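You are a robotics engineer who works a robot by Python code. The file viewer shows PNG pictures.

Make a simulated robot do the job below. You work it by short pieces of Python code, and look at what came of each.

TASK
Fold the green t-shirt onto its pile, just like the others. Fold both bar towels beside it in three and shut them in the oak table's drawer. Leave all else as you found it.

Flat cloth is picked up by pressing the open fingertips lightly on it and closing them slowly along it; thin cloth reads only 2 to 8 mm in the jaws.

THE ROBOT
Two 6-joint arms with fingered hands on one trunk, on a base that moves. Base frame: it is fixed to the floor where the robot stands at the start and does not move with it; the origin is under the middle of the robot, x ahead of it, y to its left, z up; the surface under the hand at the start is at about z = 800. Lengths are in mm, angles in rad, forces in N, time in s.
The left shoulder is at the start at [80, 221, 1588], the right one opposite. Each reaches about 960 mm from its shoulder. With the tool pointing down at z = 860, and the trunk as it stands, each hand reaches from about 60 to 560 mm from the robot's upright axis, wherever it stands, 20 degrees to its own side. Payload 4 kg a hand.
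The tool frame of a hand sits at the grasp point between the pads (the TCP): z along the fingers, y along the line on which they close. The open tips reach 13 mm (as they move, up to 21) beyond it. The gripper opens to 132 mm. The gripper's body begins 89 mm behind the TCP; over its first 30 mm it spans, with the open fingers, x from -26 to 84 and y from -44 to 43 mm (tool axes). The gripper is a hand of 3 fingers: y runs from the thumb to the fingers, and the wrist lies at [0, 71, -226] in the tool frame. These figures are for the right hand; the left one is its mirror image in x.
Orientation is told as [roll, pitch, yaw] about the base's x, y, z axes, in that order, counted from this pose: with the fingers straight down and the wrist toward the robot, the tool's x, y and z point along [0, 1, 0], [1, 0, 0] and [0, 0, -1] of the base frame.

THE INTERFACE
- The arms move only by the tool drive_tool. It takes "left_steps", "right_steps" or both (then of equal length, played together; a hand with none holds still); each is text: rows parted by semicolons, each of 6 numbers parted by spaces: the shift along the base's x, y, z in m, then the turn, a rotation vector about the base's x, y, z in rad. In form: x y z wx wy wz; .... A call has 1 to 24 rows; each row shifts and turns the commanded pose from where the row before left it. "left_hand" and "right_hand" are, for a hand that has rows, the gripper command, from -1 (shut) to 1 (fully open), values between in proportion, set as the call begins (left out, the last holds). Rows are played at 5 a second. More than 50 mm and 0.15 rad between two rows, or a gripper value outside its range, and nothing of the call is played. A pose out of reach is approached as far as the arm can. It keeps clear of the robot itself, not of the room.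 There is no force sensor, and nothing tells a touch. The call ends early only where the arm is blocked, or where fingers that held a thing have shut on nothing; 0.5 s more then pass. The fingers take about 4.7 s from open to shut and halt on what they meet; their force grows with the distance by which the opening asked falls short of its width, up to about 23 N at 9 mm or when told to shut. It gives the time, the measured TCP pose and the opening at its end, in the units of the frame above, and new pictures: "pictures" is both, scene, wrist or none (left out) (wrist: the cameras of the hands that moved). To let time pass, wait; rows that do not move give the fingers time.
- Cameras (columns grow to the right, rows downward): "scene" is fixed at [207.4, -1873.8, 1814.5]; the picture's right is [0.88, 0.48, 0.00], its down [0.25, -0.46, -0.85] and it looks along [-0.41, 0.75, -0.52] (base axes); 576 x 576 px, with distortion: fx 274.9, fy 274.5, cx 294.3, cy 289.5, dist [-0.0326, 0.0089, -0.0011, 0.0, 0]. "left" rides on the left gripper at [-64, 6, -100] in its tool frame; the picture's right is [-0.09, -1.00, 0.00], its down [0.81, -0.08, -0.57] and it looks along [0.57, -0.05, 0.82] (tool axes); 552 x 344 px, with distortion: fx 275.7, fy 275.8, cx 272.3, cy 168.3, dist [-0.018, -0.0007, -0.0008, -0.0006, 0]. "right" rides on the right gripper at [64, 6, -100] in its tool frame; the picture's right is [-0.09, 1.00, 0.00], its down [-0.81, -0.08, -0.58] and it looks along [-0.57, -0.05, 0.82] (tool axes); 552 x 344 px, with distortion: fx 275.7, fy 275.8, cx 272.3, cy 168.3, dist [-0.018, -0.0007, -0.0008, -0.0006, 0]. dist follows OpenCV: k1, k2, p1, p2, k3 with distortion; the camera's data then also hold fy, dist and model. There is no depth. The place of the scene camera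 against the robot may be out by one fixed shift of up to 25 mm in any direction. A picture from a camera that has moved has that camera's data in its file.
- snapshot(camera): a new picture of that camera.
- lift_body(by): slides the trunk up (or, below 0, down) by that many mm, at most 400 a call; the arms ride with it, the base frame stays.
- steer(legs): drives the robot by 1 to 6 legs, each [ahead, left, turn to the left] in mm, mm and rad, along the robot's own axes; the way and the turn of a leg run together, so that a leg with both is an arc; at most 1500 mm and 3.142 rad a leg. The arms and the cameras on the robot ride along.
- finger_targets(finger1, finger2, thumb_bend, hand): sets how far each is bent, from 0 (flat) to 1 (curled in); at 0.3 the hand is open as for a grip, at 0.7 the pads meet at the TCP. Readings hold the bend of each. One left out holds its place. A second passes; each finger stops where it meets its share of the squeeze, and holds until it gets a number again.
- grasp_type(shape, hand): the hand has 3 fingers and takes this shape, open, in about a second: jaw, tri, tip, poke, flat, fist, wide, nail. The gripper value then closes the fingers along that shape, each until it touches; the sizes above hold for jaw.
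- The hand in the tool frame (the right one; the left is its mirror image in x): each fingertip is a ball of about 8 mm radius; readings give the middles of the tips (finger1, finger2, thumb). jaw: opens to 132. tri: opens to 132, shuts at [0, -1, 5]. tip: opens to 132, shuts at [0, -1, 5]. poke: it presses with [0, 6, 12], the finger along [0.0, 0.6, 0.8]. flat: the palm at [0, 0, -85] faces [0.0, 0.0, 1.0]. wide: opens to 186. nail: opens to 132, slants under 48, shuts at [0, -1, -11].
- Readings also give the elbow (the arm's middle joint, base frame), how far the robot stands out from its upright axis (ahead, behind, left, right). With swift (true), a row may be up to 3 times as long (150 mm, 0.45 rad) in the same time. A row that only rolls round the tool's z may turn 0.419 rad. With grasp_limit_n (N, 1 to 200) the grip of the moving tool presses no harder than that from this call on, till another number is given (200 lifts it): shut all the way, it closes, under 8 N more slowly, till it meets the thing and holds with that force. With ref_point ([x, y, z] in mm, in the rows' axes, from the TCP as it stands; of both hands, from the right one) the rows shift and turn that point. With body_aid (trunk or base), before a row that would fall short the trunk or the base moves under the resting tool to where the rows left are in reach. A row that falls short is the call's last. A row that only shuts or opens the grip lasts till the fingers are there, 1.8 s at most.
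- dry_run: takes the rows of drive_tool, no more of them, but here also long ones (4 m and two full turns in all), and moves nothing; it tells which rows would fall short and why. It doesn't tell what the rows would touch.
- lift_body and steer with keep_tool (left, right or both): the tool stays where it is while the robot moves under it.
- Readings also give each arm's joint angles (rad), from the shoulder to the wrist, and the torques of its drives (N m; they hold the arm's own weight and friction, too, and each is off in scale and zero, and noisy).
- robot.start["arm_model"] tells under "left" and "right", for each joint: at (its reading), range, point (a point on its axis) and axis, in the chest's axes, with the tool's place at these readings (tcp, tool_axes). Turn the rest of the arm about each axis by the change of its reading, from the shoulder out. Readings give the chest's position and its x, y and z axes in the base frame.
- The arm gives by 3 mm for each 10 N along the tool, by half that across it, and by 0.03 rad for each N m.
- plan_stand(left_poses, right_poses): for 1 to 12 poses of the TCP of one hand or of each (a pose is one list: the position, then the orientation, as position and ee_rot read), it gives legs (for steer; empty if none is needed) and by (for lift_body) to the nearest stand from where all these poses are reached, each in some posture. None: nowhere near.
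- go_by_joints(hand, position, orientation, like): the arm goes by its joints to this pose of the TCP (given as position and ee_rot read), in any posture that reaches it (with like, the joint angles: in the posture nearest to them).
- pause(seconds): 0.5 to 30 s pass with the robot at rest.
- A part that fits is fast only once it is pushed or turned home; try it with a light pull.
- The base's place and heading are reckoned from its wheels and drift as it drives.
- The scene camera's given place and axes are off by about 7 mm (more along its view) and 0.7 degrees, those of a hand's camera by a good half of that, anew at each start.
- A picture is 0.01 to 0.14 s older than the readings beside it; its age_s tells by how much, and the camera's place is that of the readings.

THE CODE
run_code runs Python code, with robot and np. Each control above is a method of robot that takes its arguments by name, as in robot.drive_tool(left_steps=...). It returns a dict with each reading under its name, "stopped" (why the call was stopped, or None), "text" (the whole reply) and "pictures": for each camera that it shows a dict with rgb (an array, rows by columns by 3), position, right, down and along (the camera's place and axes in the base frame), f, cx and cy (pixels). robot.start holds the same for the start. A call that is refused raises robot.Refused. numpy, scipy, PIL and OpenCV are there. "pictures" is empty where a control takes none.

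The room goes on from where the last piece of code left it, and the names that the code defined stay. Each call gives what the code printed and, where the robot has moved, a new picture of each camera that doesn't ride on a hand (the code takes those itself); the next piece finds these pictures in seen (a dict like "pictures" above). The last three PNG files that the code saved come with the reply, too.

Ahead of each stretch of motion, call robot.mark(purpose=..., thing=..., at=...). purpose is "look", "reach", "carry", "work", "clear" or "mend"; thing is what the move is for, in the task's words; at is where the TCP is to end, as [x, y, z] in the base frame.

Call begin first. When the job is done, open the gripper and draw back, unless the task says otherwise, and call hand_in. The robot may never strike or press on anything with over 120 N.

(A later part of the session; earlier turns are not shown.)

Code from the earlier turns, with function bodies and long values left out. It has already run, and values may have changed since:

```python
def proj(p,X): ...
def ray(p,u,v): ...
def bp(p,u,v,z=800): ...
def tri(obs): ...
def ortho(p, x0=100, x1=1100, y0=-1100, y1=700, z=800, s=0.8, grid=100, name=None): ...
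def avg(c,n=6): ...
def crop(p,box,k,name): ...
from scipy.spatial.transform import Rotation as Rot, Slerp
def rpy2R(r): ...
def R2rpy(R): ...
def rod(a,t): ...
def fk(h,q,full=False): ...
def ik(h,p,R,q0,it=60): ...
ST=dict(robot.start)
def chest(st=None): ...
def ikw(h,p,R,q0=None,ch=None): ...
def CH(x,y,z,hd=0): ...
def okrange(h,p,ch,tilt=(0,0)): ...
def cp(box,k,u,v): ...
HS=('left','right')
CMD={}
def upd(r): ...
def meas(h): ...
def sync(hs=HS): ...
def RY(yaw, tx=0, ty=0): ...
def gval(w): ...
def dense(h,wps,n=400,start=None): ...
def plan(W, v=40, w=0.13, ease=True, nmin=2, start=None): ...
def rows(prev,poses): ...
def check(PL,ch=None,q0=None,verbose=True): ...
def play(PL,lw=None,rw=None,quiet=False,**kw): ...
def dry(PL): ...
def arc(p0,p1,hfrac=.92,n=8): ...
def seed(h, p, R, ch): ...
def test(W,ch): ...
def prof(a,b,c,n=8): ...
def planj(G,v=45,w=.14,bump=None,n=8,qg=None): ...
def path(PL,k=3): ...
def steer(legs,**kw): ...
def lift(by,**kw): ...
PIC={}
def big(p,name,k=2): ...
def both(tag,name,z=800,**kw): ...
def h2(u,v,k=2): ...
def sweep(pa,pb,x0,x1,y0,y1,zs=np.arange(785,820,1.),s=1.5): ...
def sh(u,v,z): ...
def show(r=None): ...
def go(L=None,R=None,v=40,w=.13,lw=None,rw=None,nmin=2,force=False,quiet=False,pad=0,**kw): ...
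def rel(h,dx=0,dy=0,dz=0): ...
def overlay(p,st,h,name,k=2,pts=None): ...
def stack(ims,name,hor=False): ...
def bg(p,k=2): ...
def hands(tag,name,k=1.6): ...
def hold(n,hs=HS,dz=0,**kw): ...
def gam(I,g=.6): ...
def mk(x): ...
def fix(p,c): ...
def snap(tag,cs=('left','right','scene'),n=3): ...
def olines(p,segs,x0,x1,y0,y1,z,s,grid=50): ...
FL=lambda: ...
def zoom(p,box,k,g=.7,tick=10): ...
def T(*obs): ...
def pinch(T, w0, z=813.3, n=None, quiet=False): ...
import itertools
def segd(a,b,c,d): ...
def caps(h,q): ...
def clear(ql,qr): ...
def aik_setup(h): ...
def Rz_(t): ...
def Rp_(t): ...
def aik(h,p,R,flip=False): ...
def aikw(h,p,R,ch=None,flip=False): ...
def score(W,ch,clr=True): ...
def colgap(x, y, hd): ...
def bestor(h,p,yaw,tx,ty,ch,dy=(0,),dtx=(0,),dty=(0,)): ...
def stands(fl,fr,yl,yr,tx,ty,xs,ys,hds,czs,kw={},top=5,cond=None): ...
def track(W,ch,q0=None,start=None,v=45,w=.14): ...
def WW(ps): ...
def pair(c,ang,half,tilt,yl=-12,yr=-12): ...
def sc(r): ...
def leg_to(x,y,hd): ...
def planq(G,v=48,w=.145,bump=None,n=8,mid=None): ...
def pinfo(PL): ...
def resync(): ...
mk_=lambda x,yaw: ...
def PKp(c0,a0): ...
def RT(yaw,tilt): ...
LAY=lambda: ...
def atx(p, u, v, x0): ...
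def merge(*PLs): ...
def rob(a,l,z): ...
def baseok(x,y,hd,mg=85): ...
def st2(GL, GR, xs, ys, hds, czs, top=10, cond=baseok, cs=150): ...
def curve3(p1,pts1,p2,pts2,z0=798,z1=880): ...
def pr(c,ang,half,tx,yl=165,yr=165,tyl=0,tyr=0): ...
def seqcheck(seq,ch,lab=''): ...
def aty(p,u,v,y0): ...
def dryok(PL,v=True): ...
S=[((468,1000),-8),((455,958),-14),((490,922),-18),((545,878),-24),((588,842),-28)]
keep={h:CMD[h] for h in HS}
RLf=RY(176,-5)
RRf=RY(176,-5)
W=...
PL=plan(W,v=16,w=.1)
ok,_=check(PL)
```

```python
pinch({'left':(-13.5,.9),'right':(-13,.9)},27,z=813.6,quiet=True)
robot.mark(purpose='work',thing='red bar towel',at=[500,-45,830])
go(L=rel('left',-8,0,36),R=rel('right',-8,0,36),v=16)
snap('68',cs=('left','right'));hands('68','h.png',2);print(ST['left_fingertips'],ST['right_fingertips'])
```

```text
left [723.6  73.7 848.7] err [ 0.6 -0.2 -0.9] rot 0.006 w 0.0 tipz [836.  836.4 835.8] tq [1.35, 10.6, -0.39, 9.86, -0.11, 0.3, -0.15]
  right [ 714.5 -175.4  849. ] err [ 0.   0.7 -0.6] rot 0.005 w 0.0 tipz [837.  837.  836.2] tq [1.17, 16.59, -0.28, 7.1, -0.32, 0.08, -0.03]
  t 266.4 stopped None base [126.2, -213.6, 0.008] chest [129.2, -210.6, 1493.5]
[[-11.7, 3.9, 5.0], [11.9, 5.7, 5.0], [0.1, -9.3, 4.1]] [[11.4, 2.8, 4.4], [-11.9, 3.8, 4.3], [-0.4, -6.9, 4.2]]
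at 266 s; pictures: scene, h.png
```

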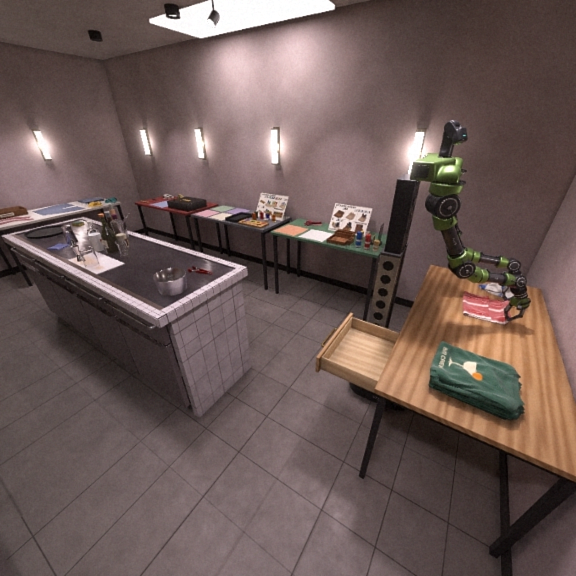

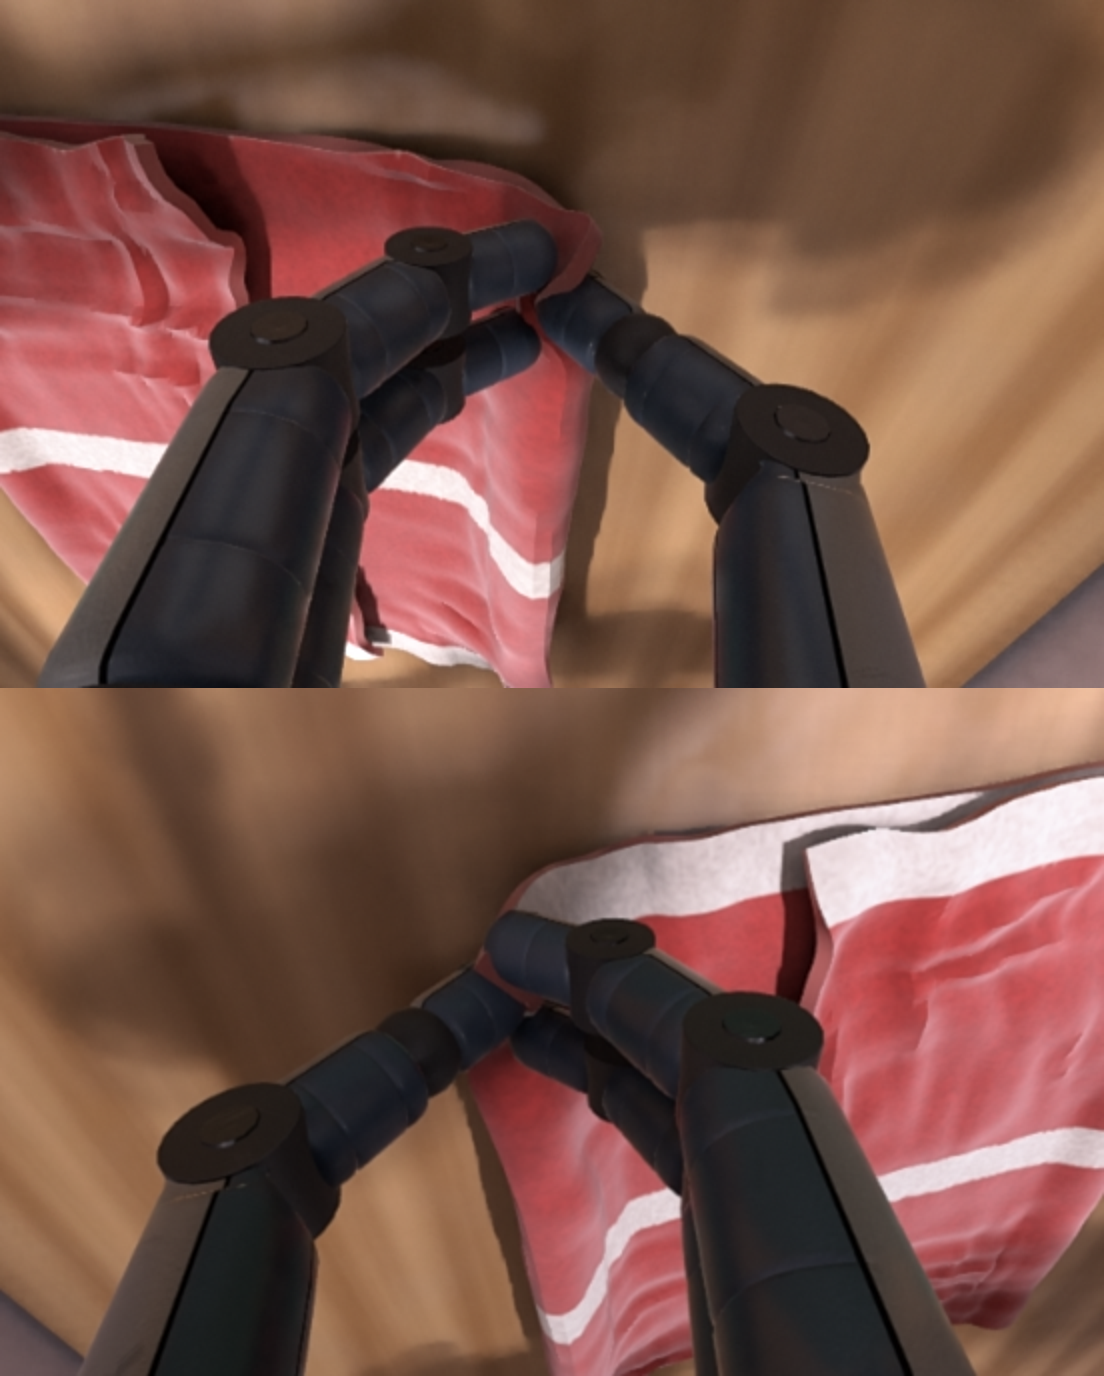

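```python
def arc2(S,cy0,x0,half,ang=-2.2,yl=178,yr=178):
    return WW([pr((x,cy0+(x0-x)*.035,z),ang,half,tx,yl,yr) for (x,z),tx in S])
for txe in (25,18,12,6):
    S=[((690,888),-3),((640,911),txe*.2),((585,902),txe*.5),((540,868),txe*.8),((518,838),txe)]
    W=arc2(S,-51,719,124);PL=plan(W,v=22,w=.1);ok,_=check(PL);print(txe,ok,dryok(PL))
```

```text
left rows 14 worst 0.0mm 0.000rad @8 maxstep 0.24 margin 0.13 (6, 1) q [ 0.45 -0.49  0.    1.78  1.17 -0.51  1.77]
  right rows 14 worst 0.0mm 0.000rad @9 maxstep 0.13 margin 0.59 (6, 2) q [-1.07 -0.15  0.    1.52 -1.18 -1.09 -1.55]
["left hand would fall short: row 11, 12, 13, 14 (row 11: the arm would meet the robot's body; short by 10.0 mm and 0.017 rad; no clear posture reaches the last pose from here; it does with the base 71.0 mm ahead and 71.0 to the lef"]
25 True False
  left rows 14 worst 0.0mm 0.000rad @12 maxstep 0.15 margin 0.13 (6, 1) q [ 0.4  -0.45  0.    1.81  0.81 -0.55  2.14]
  right rows 14 worst 0.0mm 0.000rad @2 maxstep 0.12 margin 0.59 (6, 2) q [-1.01 -0.13  0.    1.56 -1.01 -1.07 -1.71]
["left hand would fall short: row 12, 13, 14 (row 12: the arm would meet the robot's body; short by 14.0 mm and 0.017 rad; the last pose is in reach with the trunk moved by 50.0 mm; with body_aid the robot looks for a place from whi"]
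18 True False
  left rows 14 worst 0.0mm 0.000rad @11 maxstep 0.11 margin 0.13 (6, 1) q [ 0.36 -0.41  0.    1.83  0.58 -0.63  2.38]
  right rows 14 worst 0.0mm 0.000rad @2 maxstep 0.12 margin 0.59 (6, 2) q [-0.95 -0.11  0.    1.58 -0.87 -1.07 -1.84]
["left hand would fall short: row 13, 14 (row 13: the arm would meet the robot's body; short by 6.0 mm and 0.0 rad; the last pose is in reach with the trunk moved by 50.0 mm; with body_aid the robot looks for a place from which the "]
12 True False
  left rows 14 worst 0.0mm 0.000rad @11 maxstep 0.11 margin 0.13 (6, 1) q [ 0.32 -0.37  0.    1.83  0.42 -0.74  2.54]
  right rows 14 worst 0.0mm 0.000rad @2 maxstep 0.12 margin 0.59 (6, 2) q [-0.9  -0.09  0.    1.59 -0.73 -1.1  -1.96]
6 True True
at 266 s; pictures: scene
```

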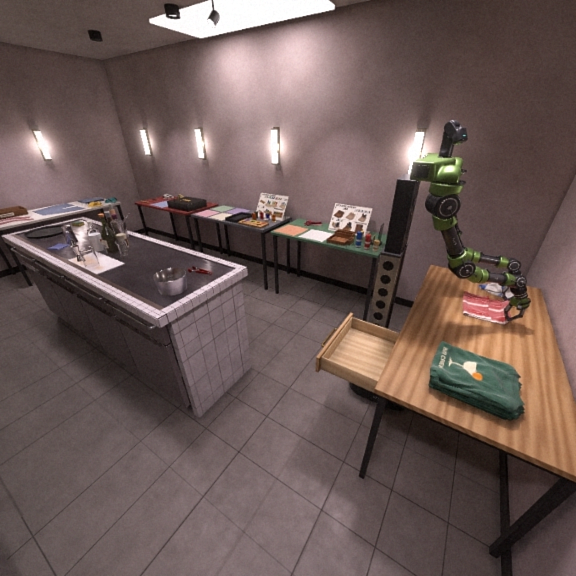

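```python
def arc3(S,cy0,x0,half,ang=-2.2,yl=178,yr=178):
    return WW([pr((x,cy0+(x0-x)*.035,z),ang,half,tx,yl-dy,yr,ty,0) for (x,z),tx,dy,ty in S])
for txe,ty,dy in [(22,10,10),(22,15,14),(15,12,12),(25,18,18)]:
    S=[((690,888),-3,dy*.3,ty*.2),((640,911),txe*.2,dy*.6,ty*.5),((585,902),txe*.5,dy*.9,ty*.85),((540,868),txe*.8,dy,ty),((518,838),txe,dy,ty),((485,840),txe*.8,dy,ty),((465,880),txe*.3,dy,ty)]
    W=arc3(S,-51,719,124);PL=plan(W,v=22,w=.1);ok,_=check(PL);print(txe,ty,ok,dryok(PL))
```

```text
left rows 18 worst 0.0mm 0.000rad @9 maxstep 0.25 margin 0.14 (6, 0) q [ 0.29 -0.55  0.    2.06  0.34 -0.78  2.38]
  right rows 18 worst 0.0mm 0.000rad @15 maxstep 0.12 margin 0.59 (6, 2) q [-1.04 -0.18  0.    1.8  -0.75 -1.27 -1.93]
["left hand would fall short: row 12, 13, 14, 15 (row 12: the arm would meet the robot's body; short by 6.0 mm and 0.017 rad; no clear posture reaches the last pose from here; it does with the base -71.0 mm ahead and 71.0 to the lef"]
22 10 True False
  left rows 18 worst 0.0mm 0.000rad @10 maxstep 0.24 margin 0.14 (6, 0) q [ 0.21 -0.55  0.    2.06  0.23 -0.75  2.41]
  right rows 18 worst 0.0mm 0.000rad @15 maxstep 0.12 margin 0.59 (6, 2) q [-1.04 -0.18  0.    1.8  -0.75 -1.27 -1.93]
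["left hand would fall short: row 14, 15 (row 14: the arm would meet the robot's body; short by 17.0 mm and 0.017 rad; the last pose is in reach with the trunk moved by 50.0 mm; with body_aid the robot looks for a place from which t"]
22 15 True False
  left rows 18 worst 0.0mm 0.000rad @12 maxstep 0.11 margin 0.14 (6, 0) q [ 0.24 -0.53  0.    2.06  0.26 -0.81  2.42]
  right rows 18 worst 0.0mm 0.000rad @2 maxstep 0.12 margin 0.59 (6, 2) q [-1.02 -0.17  0.    1.8  -0.7  -1.28 -1.96]
["left hand would fall short: row 14, 15 (row 14: the arm would meet the robot's body; short by 6.0 mm and 0.0 rad; the last pose is in reach with the trunk moved by 50.0 mm; with body_aid the robot looks for a place from which the "]
15 12 True False
  left rows 18 worst 0.0mm 0.000rad @16 maxstep 0.34 margin 0.14 (6, 0) q [ 0.17 -0.56  0.    2.06  0.2  -0.73  2.36]
  right rows 18 worst 0.0mm 0.000rad @15 maxstep 0.13 margin 0.59 (6, 2) q [-1.05 -0.18  0.    1.8  -0.77 -1.27 -1.91]
["left hand would fall short: row 14, 15 (row 14: the arm would meet the robot's body; short by 12.0 mm and 0.017 rad; another posture of the arm reaches the last pose; with body_aid the robot looks for a place from which the rows a"]
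25 18 True False
at 266 s; pictures: scene
```

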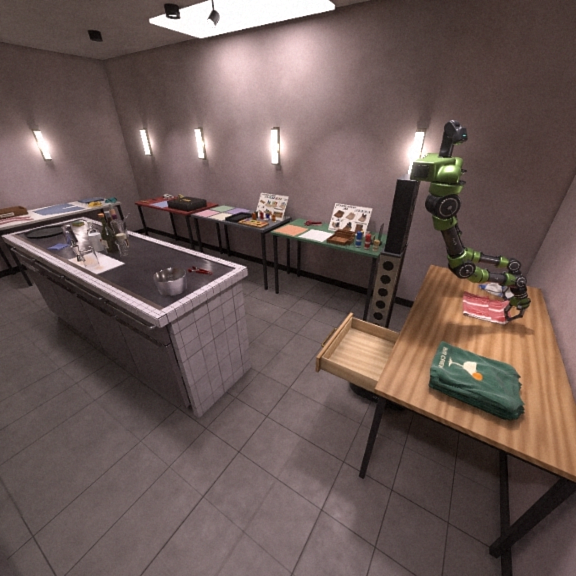

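```python
W=arc2([((690,888),-3),((640,910),4)],-51,719,124);PL=plan(W,v=22,w=.1);ok,_=check(PL)
if ok and dryok(PL):
    play(PL,quiet=True)
    steer([leg_to(30,-205,0)],keep_tool='both')
    W=arc2([((585,901),13),((540,868),21),((520,840),26)],-51,719,124);PL=plan(W,v=22,w=.1);ok,_=check(PL)
    if ok and dryok(PL):
        play(PL)
        snap('69');P=PIC['69'];hands('69','h.png',2);crop(P['scene'],(426,250,556,350),7,'c.png')
        stack([ortho(P[c],380,750,-270,170,808,1.5,50) for c in ('left','right')],'a.png',True)
```

```text
left rows 6 worst 0.0mm 0.000rad @3 maxstep 0.11 margin 0.13 (6, 1) q [ 0.2  -0.06  0.    1.78  0.22 -0.98  2.82]
  right rows 6 worst 0.0mm 0.000rad @1 maxstep 0.13 margin 0.59 (6, 1) q [-0.65  0.14  0.    1.55 -0.53 -1.12 -2.32]
  left [646.1  76.6 909.1] err [0. 0. 0.] rot 0.000 w 0.0 tipz [895.8 895.7 897.7] tq [1.65, 9.55, -0.41, 10.26, -0.12, 0.49, -0.07]
  right [ 636.7 -170.5  909.5] err [0. 0. 0.] rot 0.000 w 0.0 tipz [896.8 897.  897.8] tq [0.2, 15.45, -0.16, 7.44, -0.49, 0.23, 0.03]
  t 271.0 stopped None base [26.2, -200.2, -0.007] chest [33.9, -201.1, 1493.5]
  left rows 9 worst 0.0mm 0.000rad @5 maxstep 0.19 margin 0.13 (6, 0) q [ 0.27 -0.28  0.    1.63  0.94 -0.37  2.08]
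  right rows 9 worst 0.0mm 0.000rad @6 maxstep 0.14 margin 0.61 (6, 0) q [-0.83 -0.02  0.    1.38 -1.19 -0.86 -1.64]
  left [524.5  80.  840.9] err [-0.26  0.13  0.9 ] rot 0.006 w 0.0 tipz [827.1 825.7 833.3] tq [1.02, 3.35, 0.0, 9.54, 0.02, 0.66, -0.09]
  right [ 514.6 -167.9  840.4] err [-0.64  0.04  0.4 ] rot 0.003 w 0.0 tipz [827.  827.1 831. ] tq [0.97, 8.1, 0.26, 6.91, -0.74, -0.08, -0.02]
  t 273.6 stopped None base [26.2, -200.2, -0.007] chest [31.3, -201.2, 1493.6]
at 274 s; pictures: scene, h.png, c.png, a.png
```

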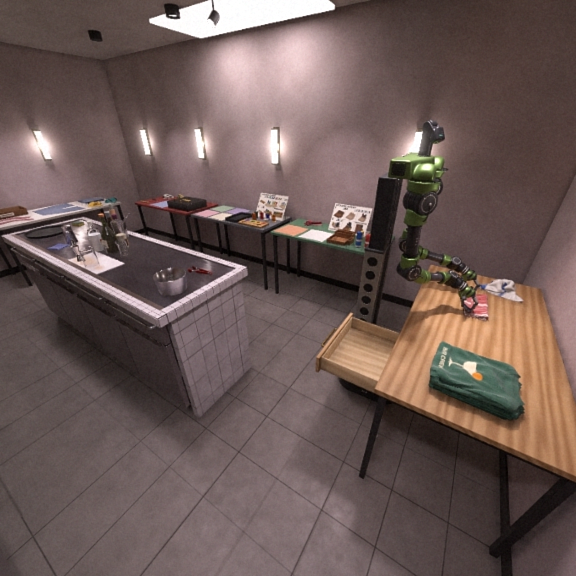

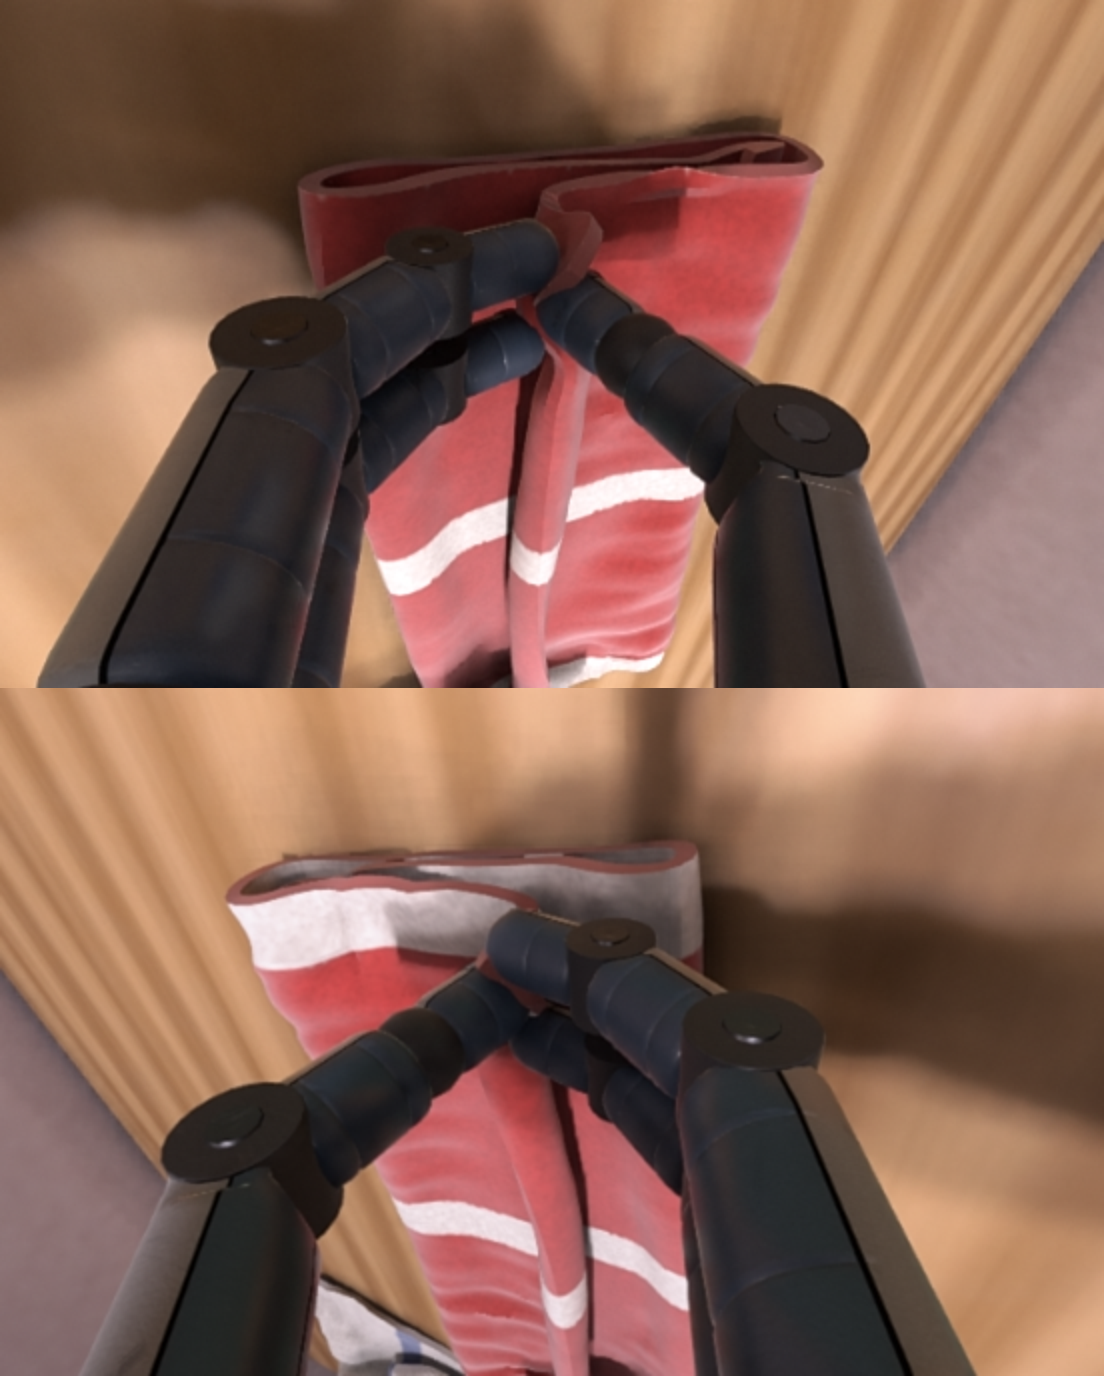

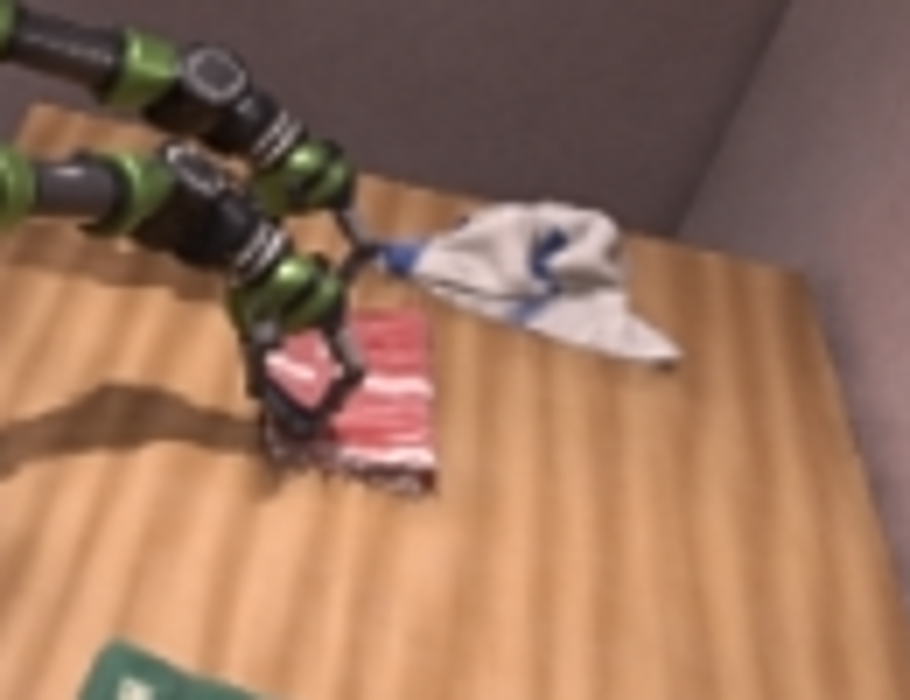

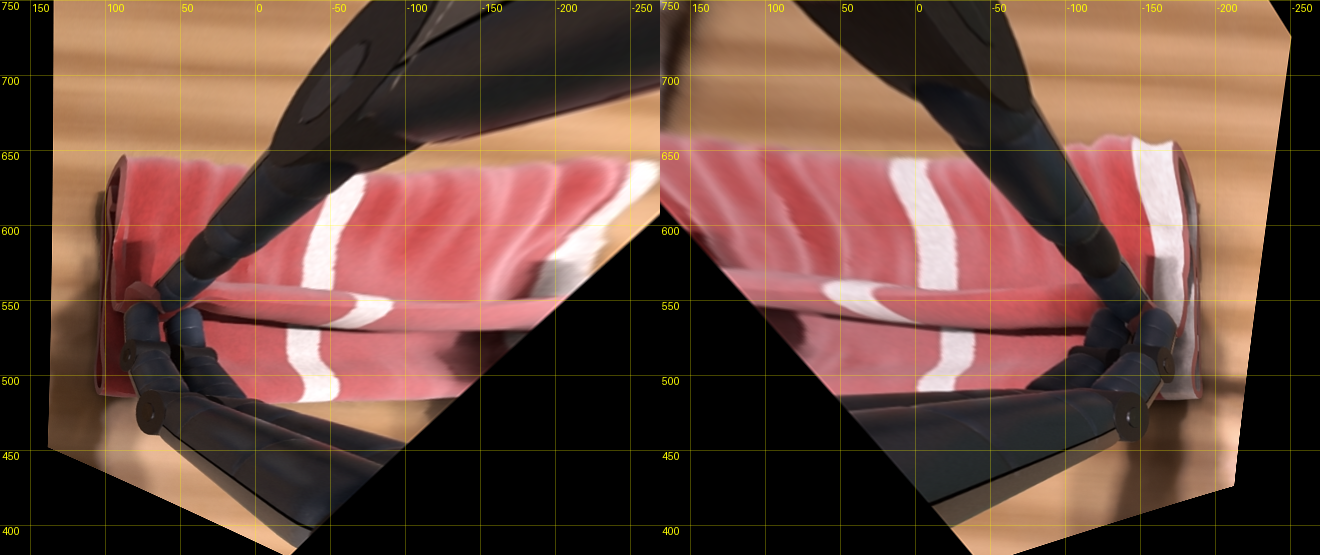

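```python
robot.mark(purpose='clear',thing='red bar towel',at=[490,-43,880])
W=arc2([((515,838),26)],-51,719,124);PL=plan(W,v=12,w=.1,nmin=5)
play(PL,lw=30,rw=30,quiet=True)
W=arc2([((502,837),20),((488,845),12)],-51,719,124);PL=plan(W,v=14,w=.1)
if dryok(PL):
    play(PL)
    snap('70',cs=('left','right'));P=PIC['70'];hands('70','h.png',2)
```

```text
left [492.5  80.9 846.1] err [-0.26 -0.09  1.1 ] rot 0.006 w 30.4 tipz [828.9 828.3 840.1] tq [1.08, 3.68, -0.11, 9.89, 0.25, 0.49, -0.05]
  right [ 482.7 -166.9  845.6] err [-0.54 -0.08  0.6 ] rot 0.004 w 30.3 tipz [827.6 828.7 838.7] tq [0.92, 9.58, 0.01, 7.39, -0.42, 0.14, 0.17]
  t 276.9 stopped None base [26.2, -200.2, -0.007] chest [31.3, -201.3, 1493.6]
at 277 s; pictures: scene, h.png
```

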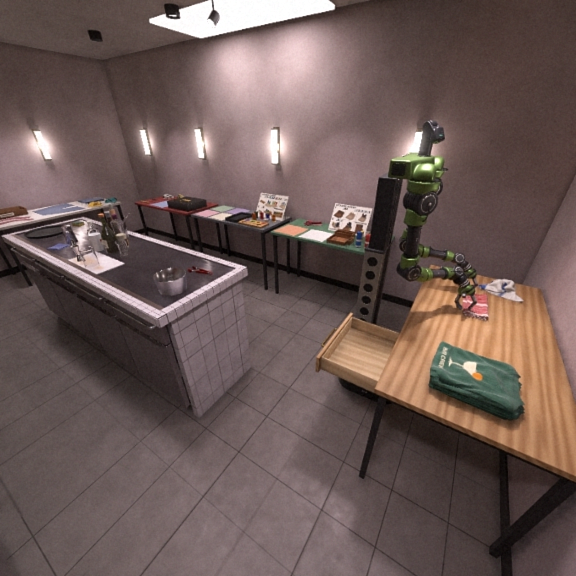

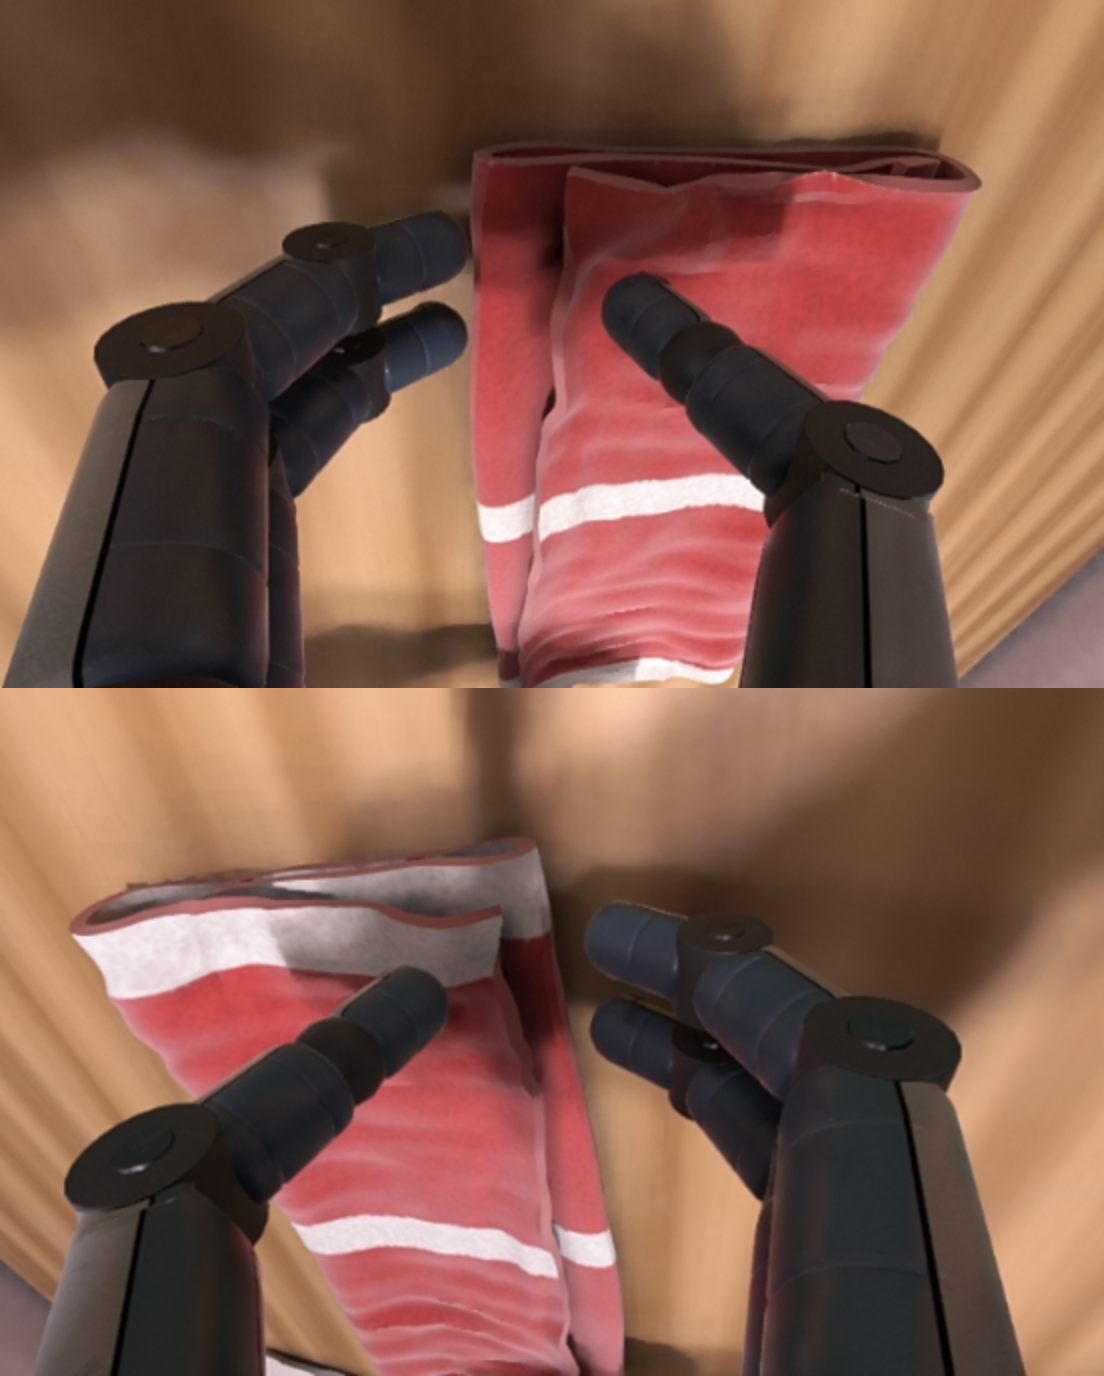

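```python
stack([ortho(P['left'],450,680,-40,140,808,3.5,25),ortho(P['right'],450,680,-230,-50,808,3.5,25)],'a.png',True)
for tx in (0,10,20):
    a=aikw('left',(560,85,815),RY(88,tx));b=aikw('right',(555,-170,815),RY(88,tx));print(tx,a,b,clear(a[0],b[0]))
print('drawer stand')
for bx,cz in itertools.product((-300,-360,-420),(1400,1493)):
    ch=CH(bx,-690,cz,0);s=''
    for x,tx in [(105,20),(105,0),(-55,0),(-55,15)]:
        a=aikw('left',(x,-570,690),RY(87,tx),ch);b=aikw('right',(x,-825,690),RY(87,tx),ch);s+=' (%.2f %.2f %d q2 %.1f %.1f)'%(a[1],b[1],clear(a[0],b[0]),a[0][1],b[0][1])
    print(bx,cz,s)
```

```text
0 (array([ 0.3 ,  0.3 ,  0.  ,  1.07,  0.66, -1.62,  1.19]), np.float64(0.38854422432144364)) (array([-0.63,  0.68,  0.  ,  0.43, -0.54, -1.58, -0.79]), np.float64(-0.03513035618350841)) 119.18444293003563
10 (array([ 0.32,  0.18,  0.  ,  1.22,  0.7 , -1.54,  1.08]), np.float64(0.4692865509419626)) (array([-0.67,  0.49,  0.  ,  0.76, -0.61, -1.62, -0.72]), np.float64(0.18586250404951785)) 119.60357108505067
20 (array([ 0.35,  0.08,  0.  ,  1.32,  0.77, -1.44,  0.94]), np.float64(0.5690553326509631)) (array([-0.72,  0.39,  0.  ,  0.9 , -0.7 , -1.59, -0.6 ]), np.float64(0.3386733318790778)) 120.02323145472661
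drawer stand
-300 1400  (0.86 0.48 119 q2 -0.3 -0.2) (0.62 0.30 119 q2 -0.1 -0.0) (0.51 0.17 119 q2 -0.5 -0.4) (0.23 0.25 120 q2 -0.6 -0.4)
-300 1493  (0.66 0.53 119 q2 -0.1 -0.0) (0.48 0.30 119 q2 0.0 0.1) (0.51 0.42 120 q2 -0.4 -0.2) (0.23 0.48 120 q2 -0.5 -0.3)
-360 1400  (0.89 0.54 119 q2 -0.1 -0.0) (0.63 0.36 119 q2 0.1 0.2) (0.68 0.22 119 q2 -0.3 -0.2) (0.52 0.33 119 q2 -0.5 -0.3)
-360 1493  (0.45 0.28 119 q2 0.0 0.1) (0.16 -0.01 119 q2 0.2 0.4) (0.81 0.48 119 q2 -0.2 -0.1) (0.52 0.56 120 q2 -0.4 -0.2)
-420 1400  (0.89 0.60 119 q2 0.0 0.1) (0.52 0.34 119 q2 0.3 0.3) (0.64 0.27 119 q2 -0.2 -0.1) (0.81 0.40 119 q2 -0.3 -0.2)
-420 1493  (0.15 -0.01 119 q2 0.2 0.4) (-0.19 -0.35 130 q2 0.6 0.6) (0.66 0.49 119 q2 -0.1 0.0) (0.72 0.63 119 q2 -0.2 -0.1)
at 277 s; pictures: a.png
```

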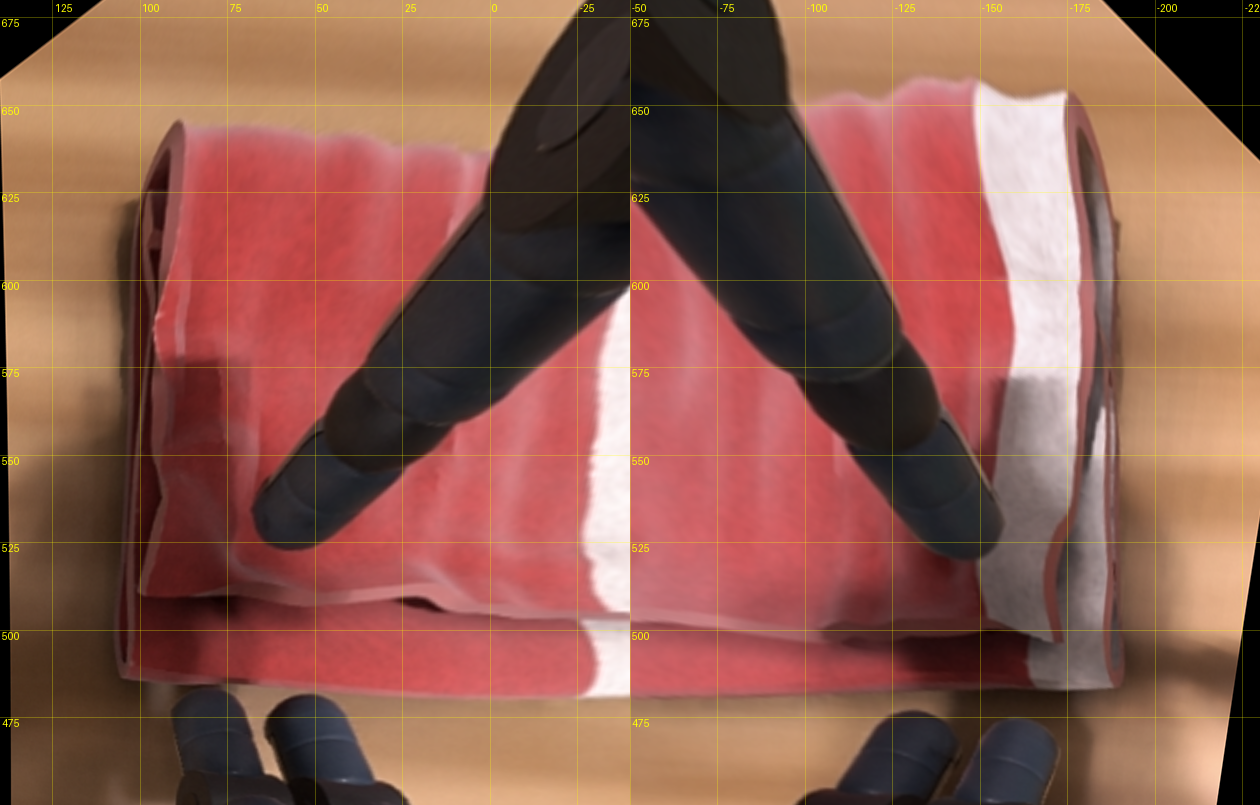

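```python
RLp=RY(88,0,-7);RRp=RY(88,0,10)
robot.mark(purpose='reach',thing='red bar towel',at=[558,86,817])
W={'left':[((500,83,880),RY(160,8,-2)),((558,87,920),RLp)],'right':[((492,-169,880),RY(160,8,2)),((553,-174,920),RRp)]}
PL=plan(W,v=40,w=.145);ok,_=check(PL);pinfo(PL)
if ok and dryok(PL):
    play(PL,lw=33,rw=33,quiet=True)
    lift(-60)
    snap('71');P=PIC['71'];hands('71','h.png',2)
    stack([ortho(P['left'],450,680,-40,140,806,3.5,25),ortho(P['right'],450,680,-230,-50,806,3.5,25)],'a.png',True)
```

```text
left rows 13 worst 0.0mm 0.000rad @2 maxstep 0.15 margin 0.10 (5, 12) q [ 0.36  0.27  0.    1.39  0.8  -1.91  1.37]
  right rows 13 worst 0.0mm 0.000rad @10 maxstep 0.11 margin 0.08 (5, 12) q [-0.56  0.41  0.    1.24 -0.45 -1.93 -1.09]
clear 142 lowest body {'left': 902, 'right': 901} tcp zmin {'left': 852, 'right': 852} xmax {'left': 558, 'right': 553}
  left [557.3  87.1 861.5] err [0. 0. 0.] rot 0.000 w 33.0 tipz [845.4 846.  852.7] tq [0.58, 10.33, -0.31, 8.61, 0.54, -0.25, 0.0]
  right [ 552.4 -174.   861.5] err [0. 0. 0.] rot 0.000 w 32.3 tipz [852.5 853.  844.8] tq [0.52, 15.78, -0.19, 6.25, -0.2, -0.1, 0.16]
  t 281.3 stopped None base [26.2, -200.2, -0.007] chest [33.0, -200.7, 1433.3]
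at 281 s; pictures: scene, h.png, a.png
```

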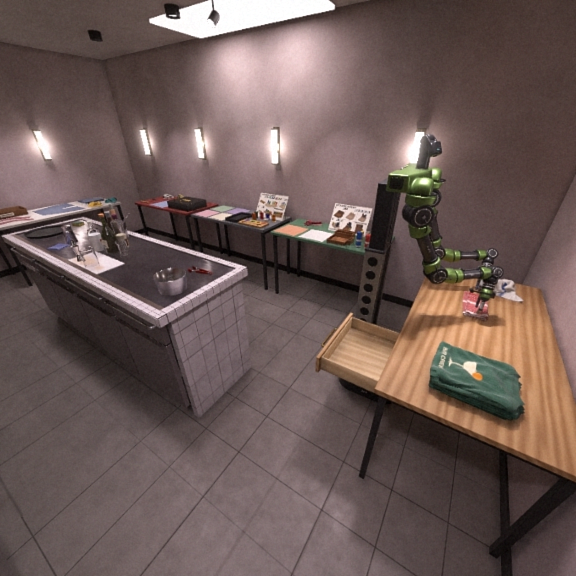

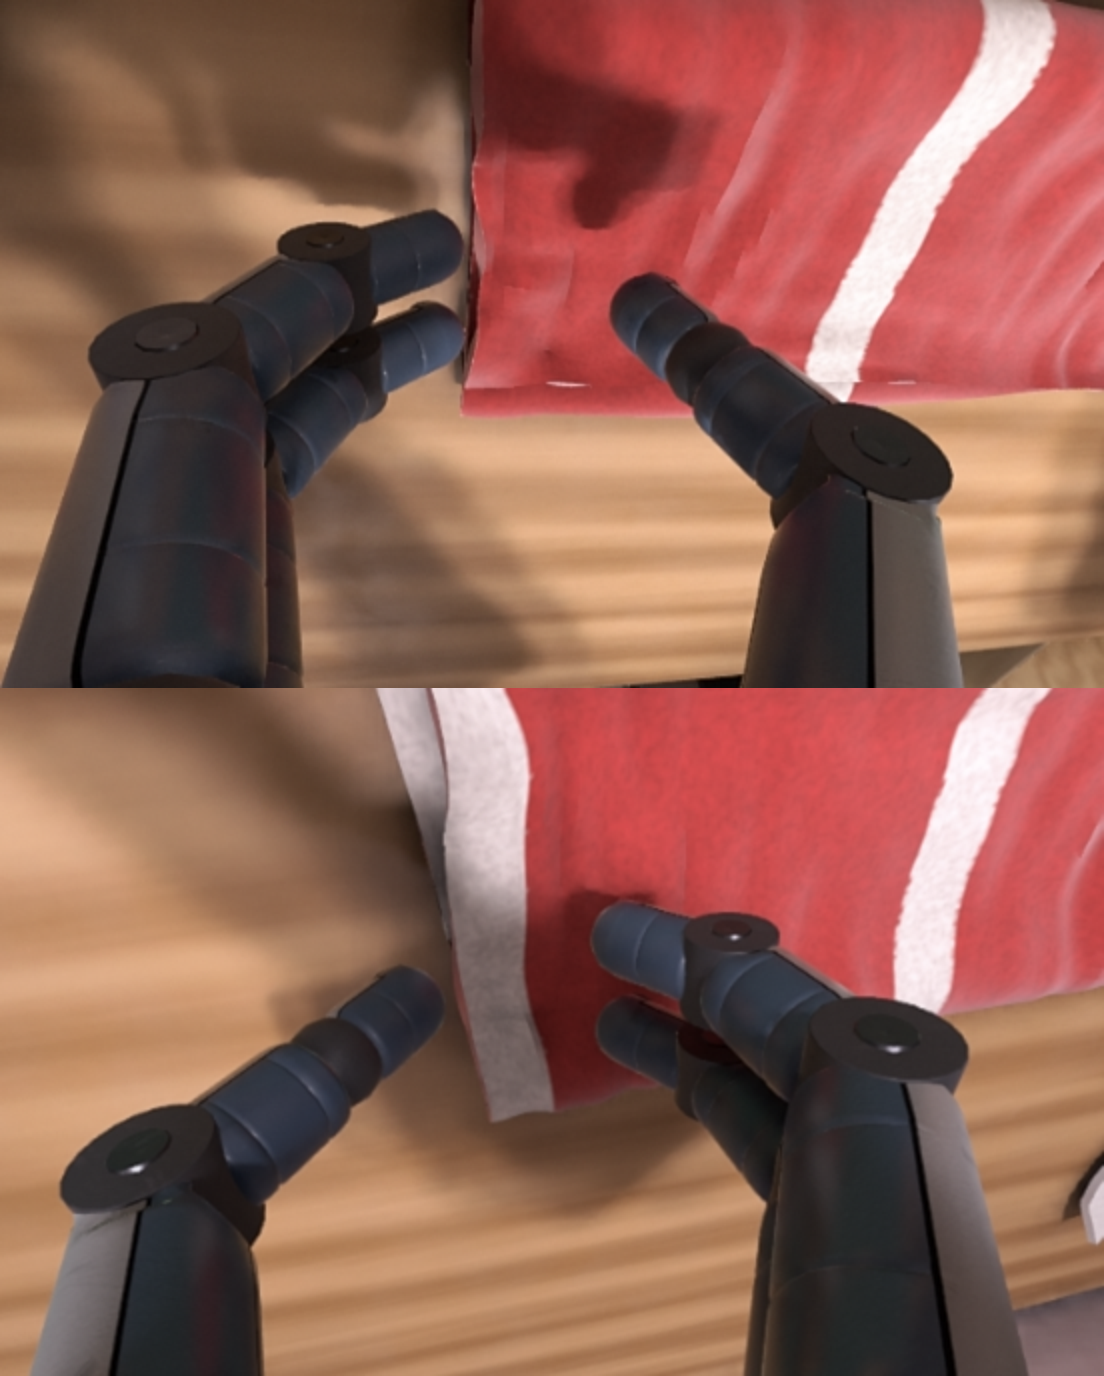

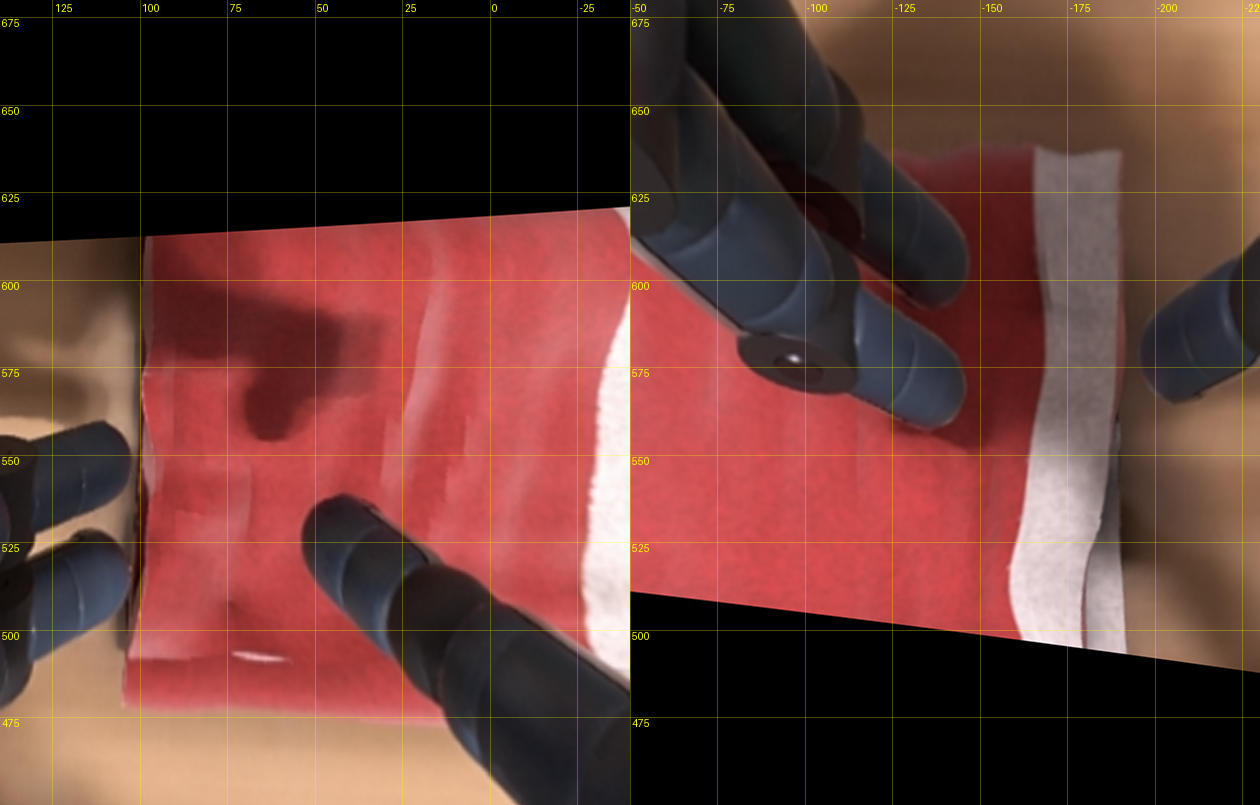

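```python
RLp=RY(88,0,-6.5);RRp=RY(88,0,9)
W={'left':[((558,83.5,832),RLp),((558,83.5,815.8),RLp)],'right':[((554,-173,832),RRp),((554,-173,816.3),RRp)]}
PL=plan(W,v=14,w=.1);ok,_=check(PL)
if ok and dryok(PL):
    play(PL,lw=38,rw=38)
    def close2(T,n=10,k=6):
        PL={}
        for h,(d,Rf) in T.items():
            p,R=CMD[h];sl=Slerp([0,1],Rot.from_matrix([R,Rf]))
            PL[h]=[(p+np.array(d,float)*min(1,(i+1)/k),sl(min(1,(i+1)/k)).as_matrix()) for i in range(n)]
        return play(PL,lw=0 if 'left' in T else None,rw=0 if 'right' in T else None)
    close2({'left':((-.5,-15,0),RY(88,0,-13)),'right':((.5,15,0),RY(88,0,16))},n=9)
    print(ST['left_fingertips'],ST['right_fingertips'])
    robot.mark(purpose='carry',thing='red bar towel',at=[100,-690,695])
    go(L=rel('left',0,0,40),R=rel('right',0,0,40),v=16)
    snap('72');P=PIC['72'];hands('72','h.png',2);crop(P['scene'],(440,270,520,340),10,'c.png')
```

```text
left rows 5 worst 0.0mm 0.000rad @3 maxstep 0.04 margin 0.11 (5, 0) q [ 0.35  0.27  0.    1.27  0.77 -1.81  1.28]
  right rows 5 worst 0.0mm 0.000rad @2 maxstep 0.05 margin 0.09 (5, 0) q [-0.57  0.43  0.    1.08 -0.45 -1.81 -1.02]
  left [557.9  83.2 817.6] err [-0.1 -0.3  1.8] rot 0.006 w 38.2 tipz [801.  802.  808.2] tq [1.04, 8.79, -0.34, 6.32, 0.01, -0.29, 0.03]
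  right [ 554.  -173.2  818.9] err [ 0.  -0.2  2.6] rot 0.005 w 38.1 tipz [810.7 810.6 803.1] tq [0.51, 13.59, -0.02, 4.52, 0.07, 0.29, 0.19]
  t 282.8 stopped None base [26.2, -200.2, -0.007] chest [31.2, -201.3, 1433.7]
  left [558.4  68.4 817.1] err [ 0.9 -0.1  1.3] rot 0.009 w 7.0 tipz [803.5 802.6 809.7] tq [0.64, 8.64, -0.17, 7.24, -0.11, -0.25, 0.05]
  right [ 555.7 -157.1  818.9] err [1.2 0.9 2.6] rot 0.001 w 7.0 tipz [809.2 809.2 804. ] tq [1.23, 11.98, -0.18, 4.21, -0.69, -0.25, 0.22]
  t 285.1 stopped None base [26.2, -200.2, -0.007] chest [31.7, -200.8, 1433.4]
[[-11.9, 6.3, 4.4], [12.2, 6.1, 5.1], [-0.7, -17.2, 3.4]] [[12.0, 8.7, 4.4], [-11.8, 11.2, 4.9], [0.8, -12.8, 3.5]]
  left [557.7  68.5 855.4] err [ 0.2  0.  -0.4] rot 0.006 w 8.0 tipz [841.8 840.9 848.8] tq [0.78, 9.87, -0.11, 9.51, 0.88, -0.57, 0.08]
  right [ 554.6 -157.8  855.1] err [ 0.1  0.2 -1.2] rot 0.006 w 7.7 tipz [845.1 844.1 841.1] tq [0.83, 16.41, -0.1, 7.16, -0.31, -0.33, 0.11]
  t 286.5 stopped None base [26.2, -200.2, -0.007] chest [33.2, -200.7, 1433.3]
at 287 s; pictures: scene, h.png, c.png
```

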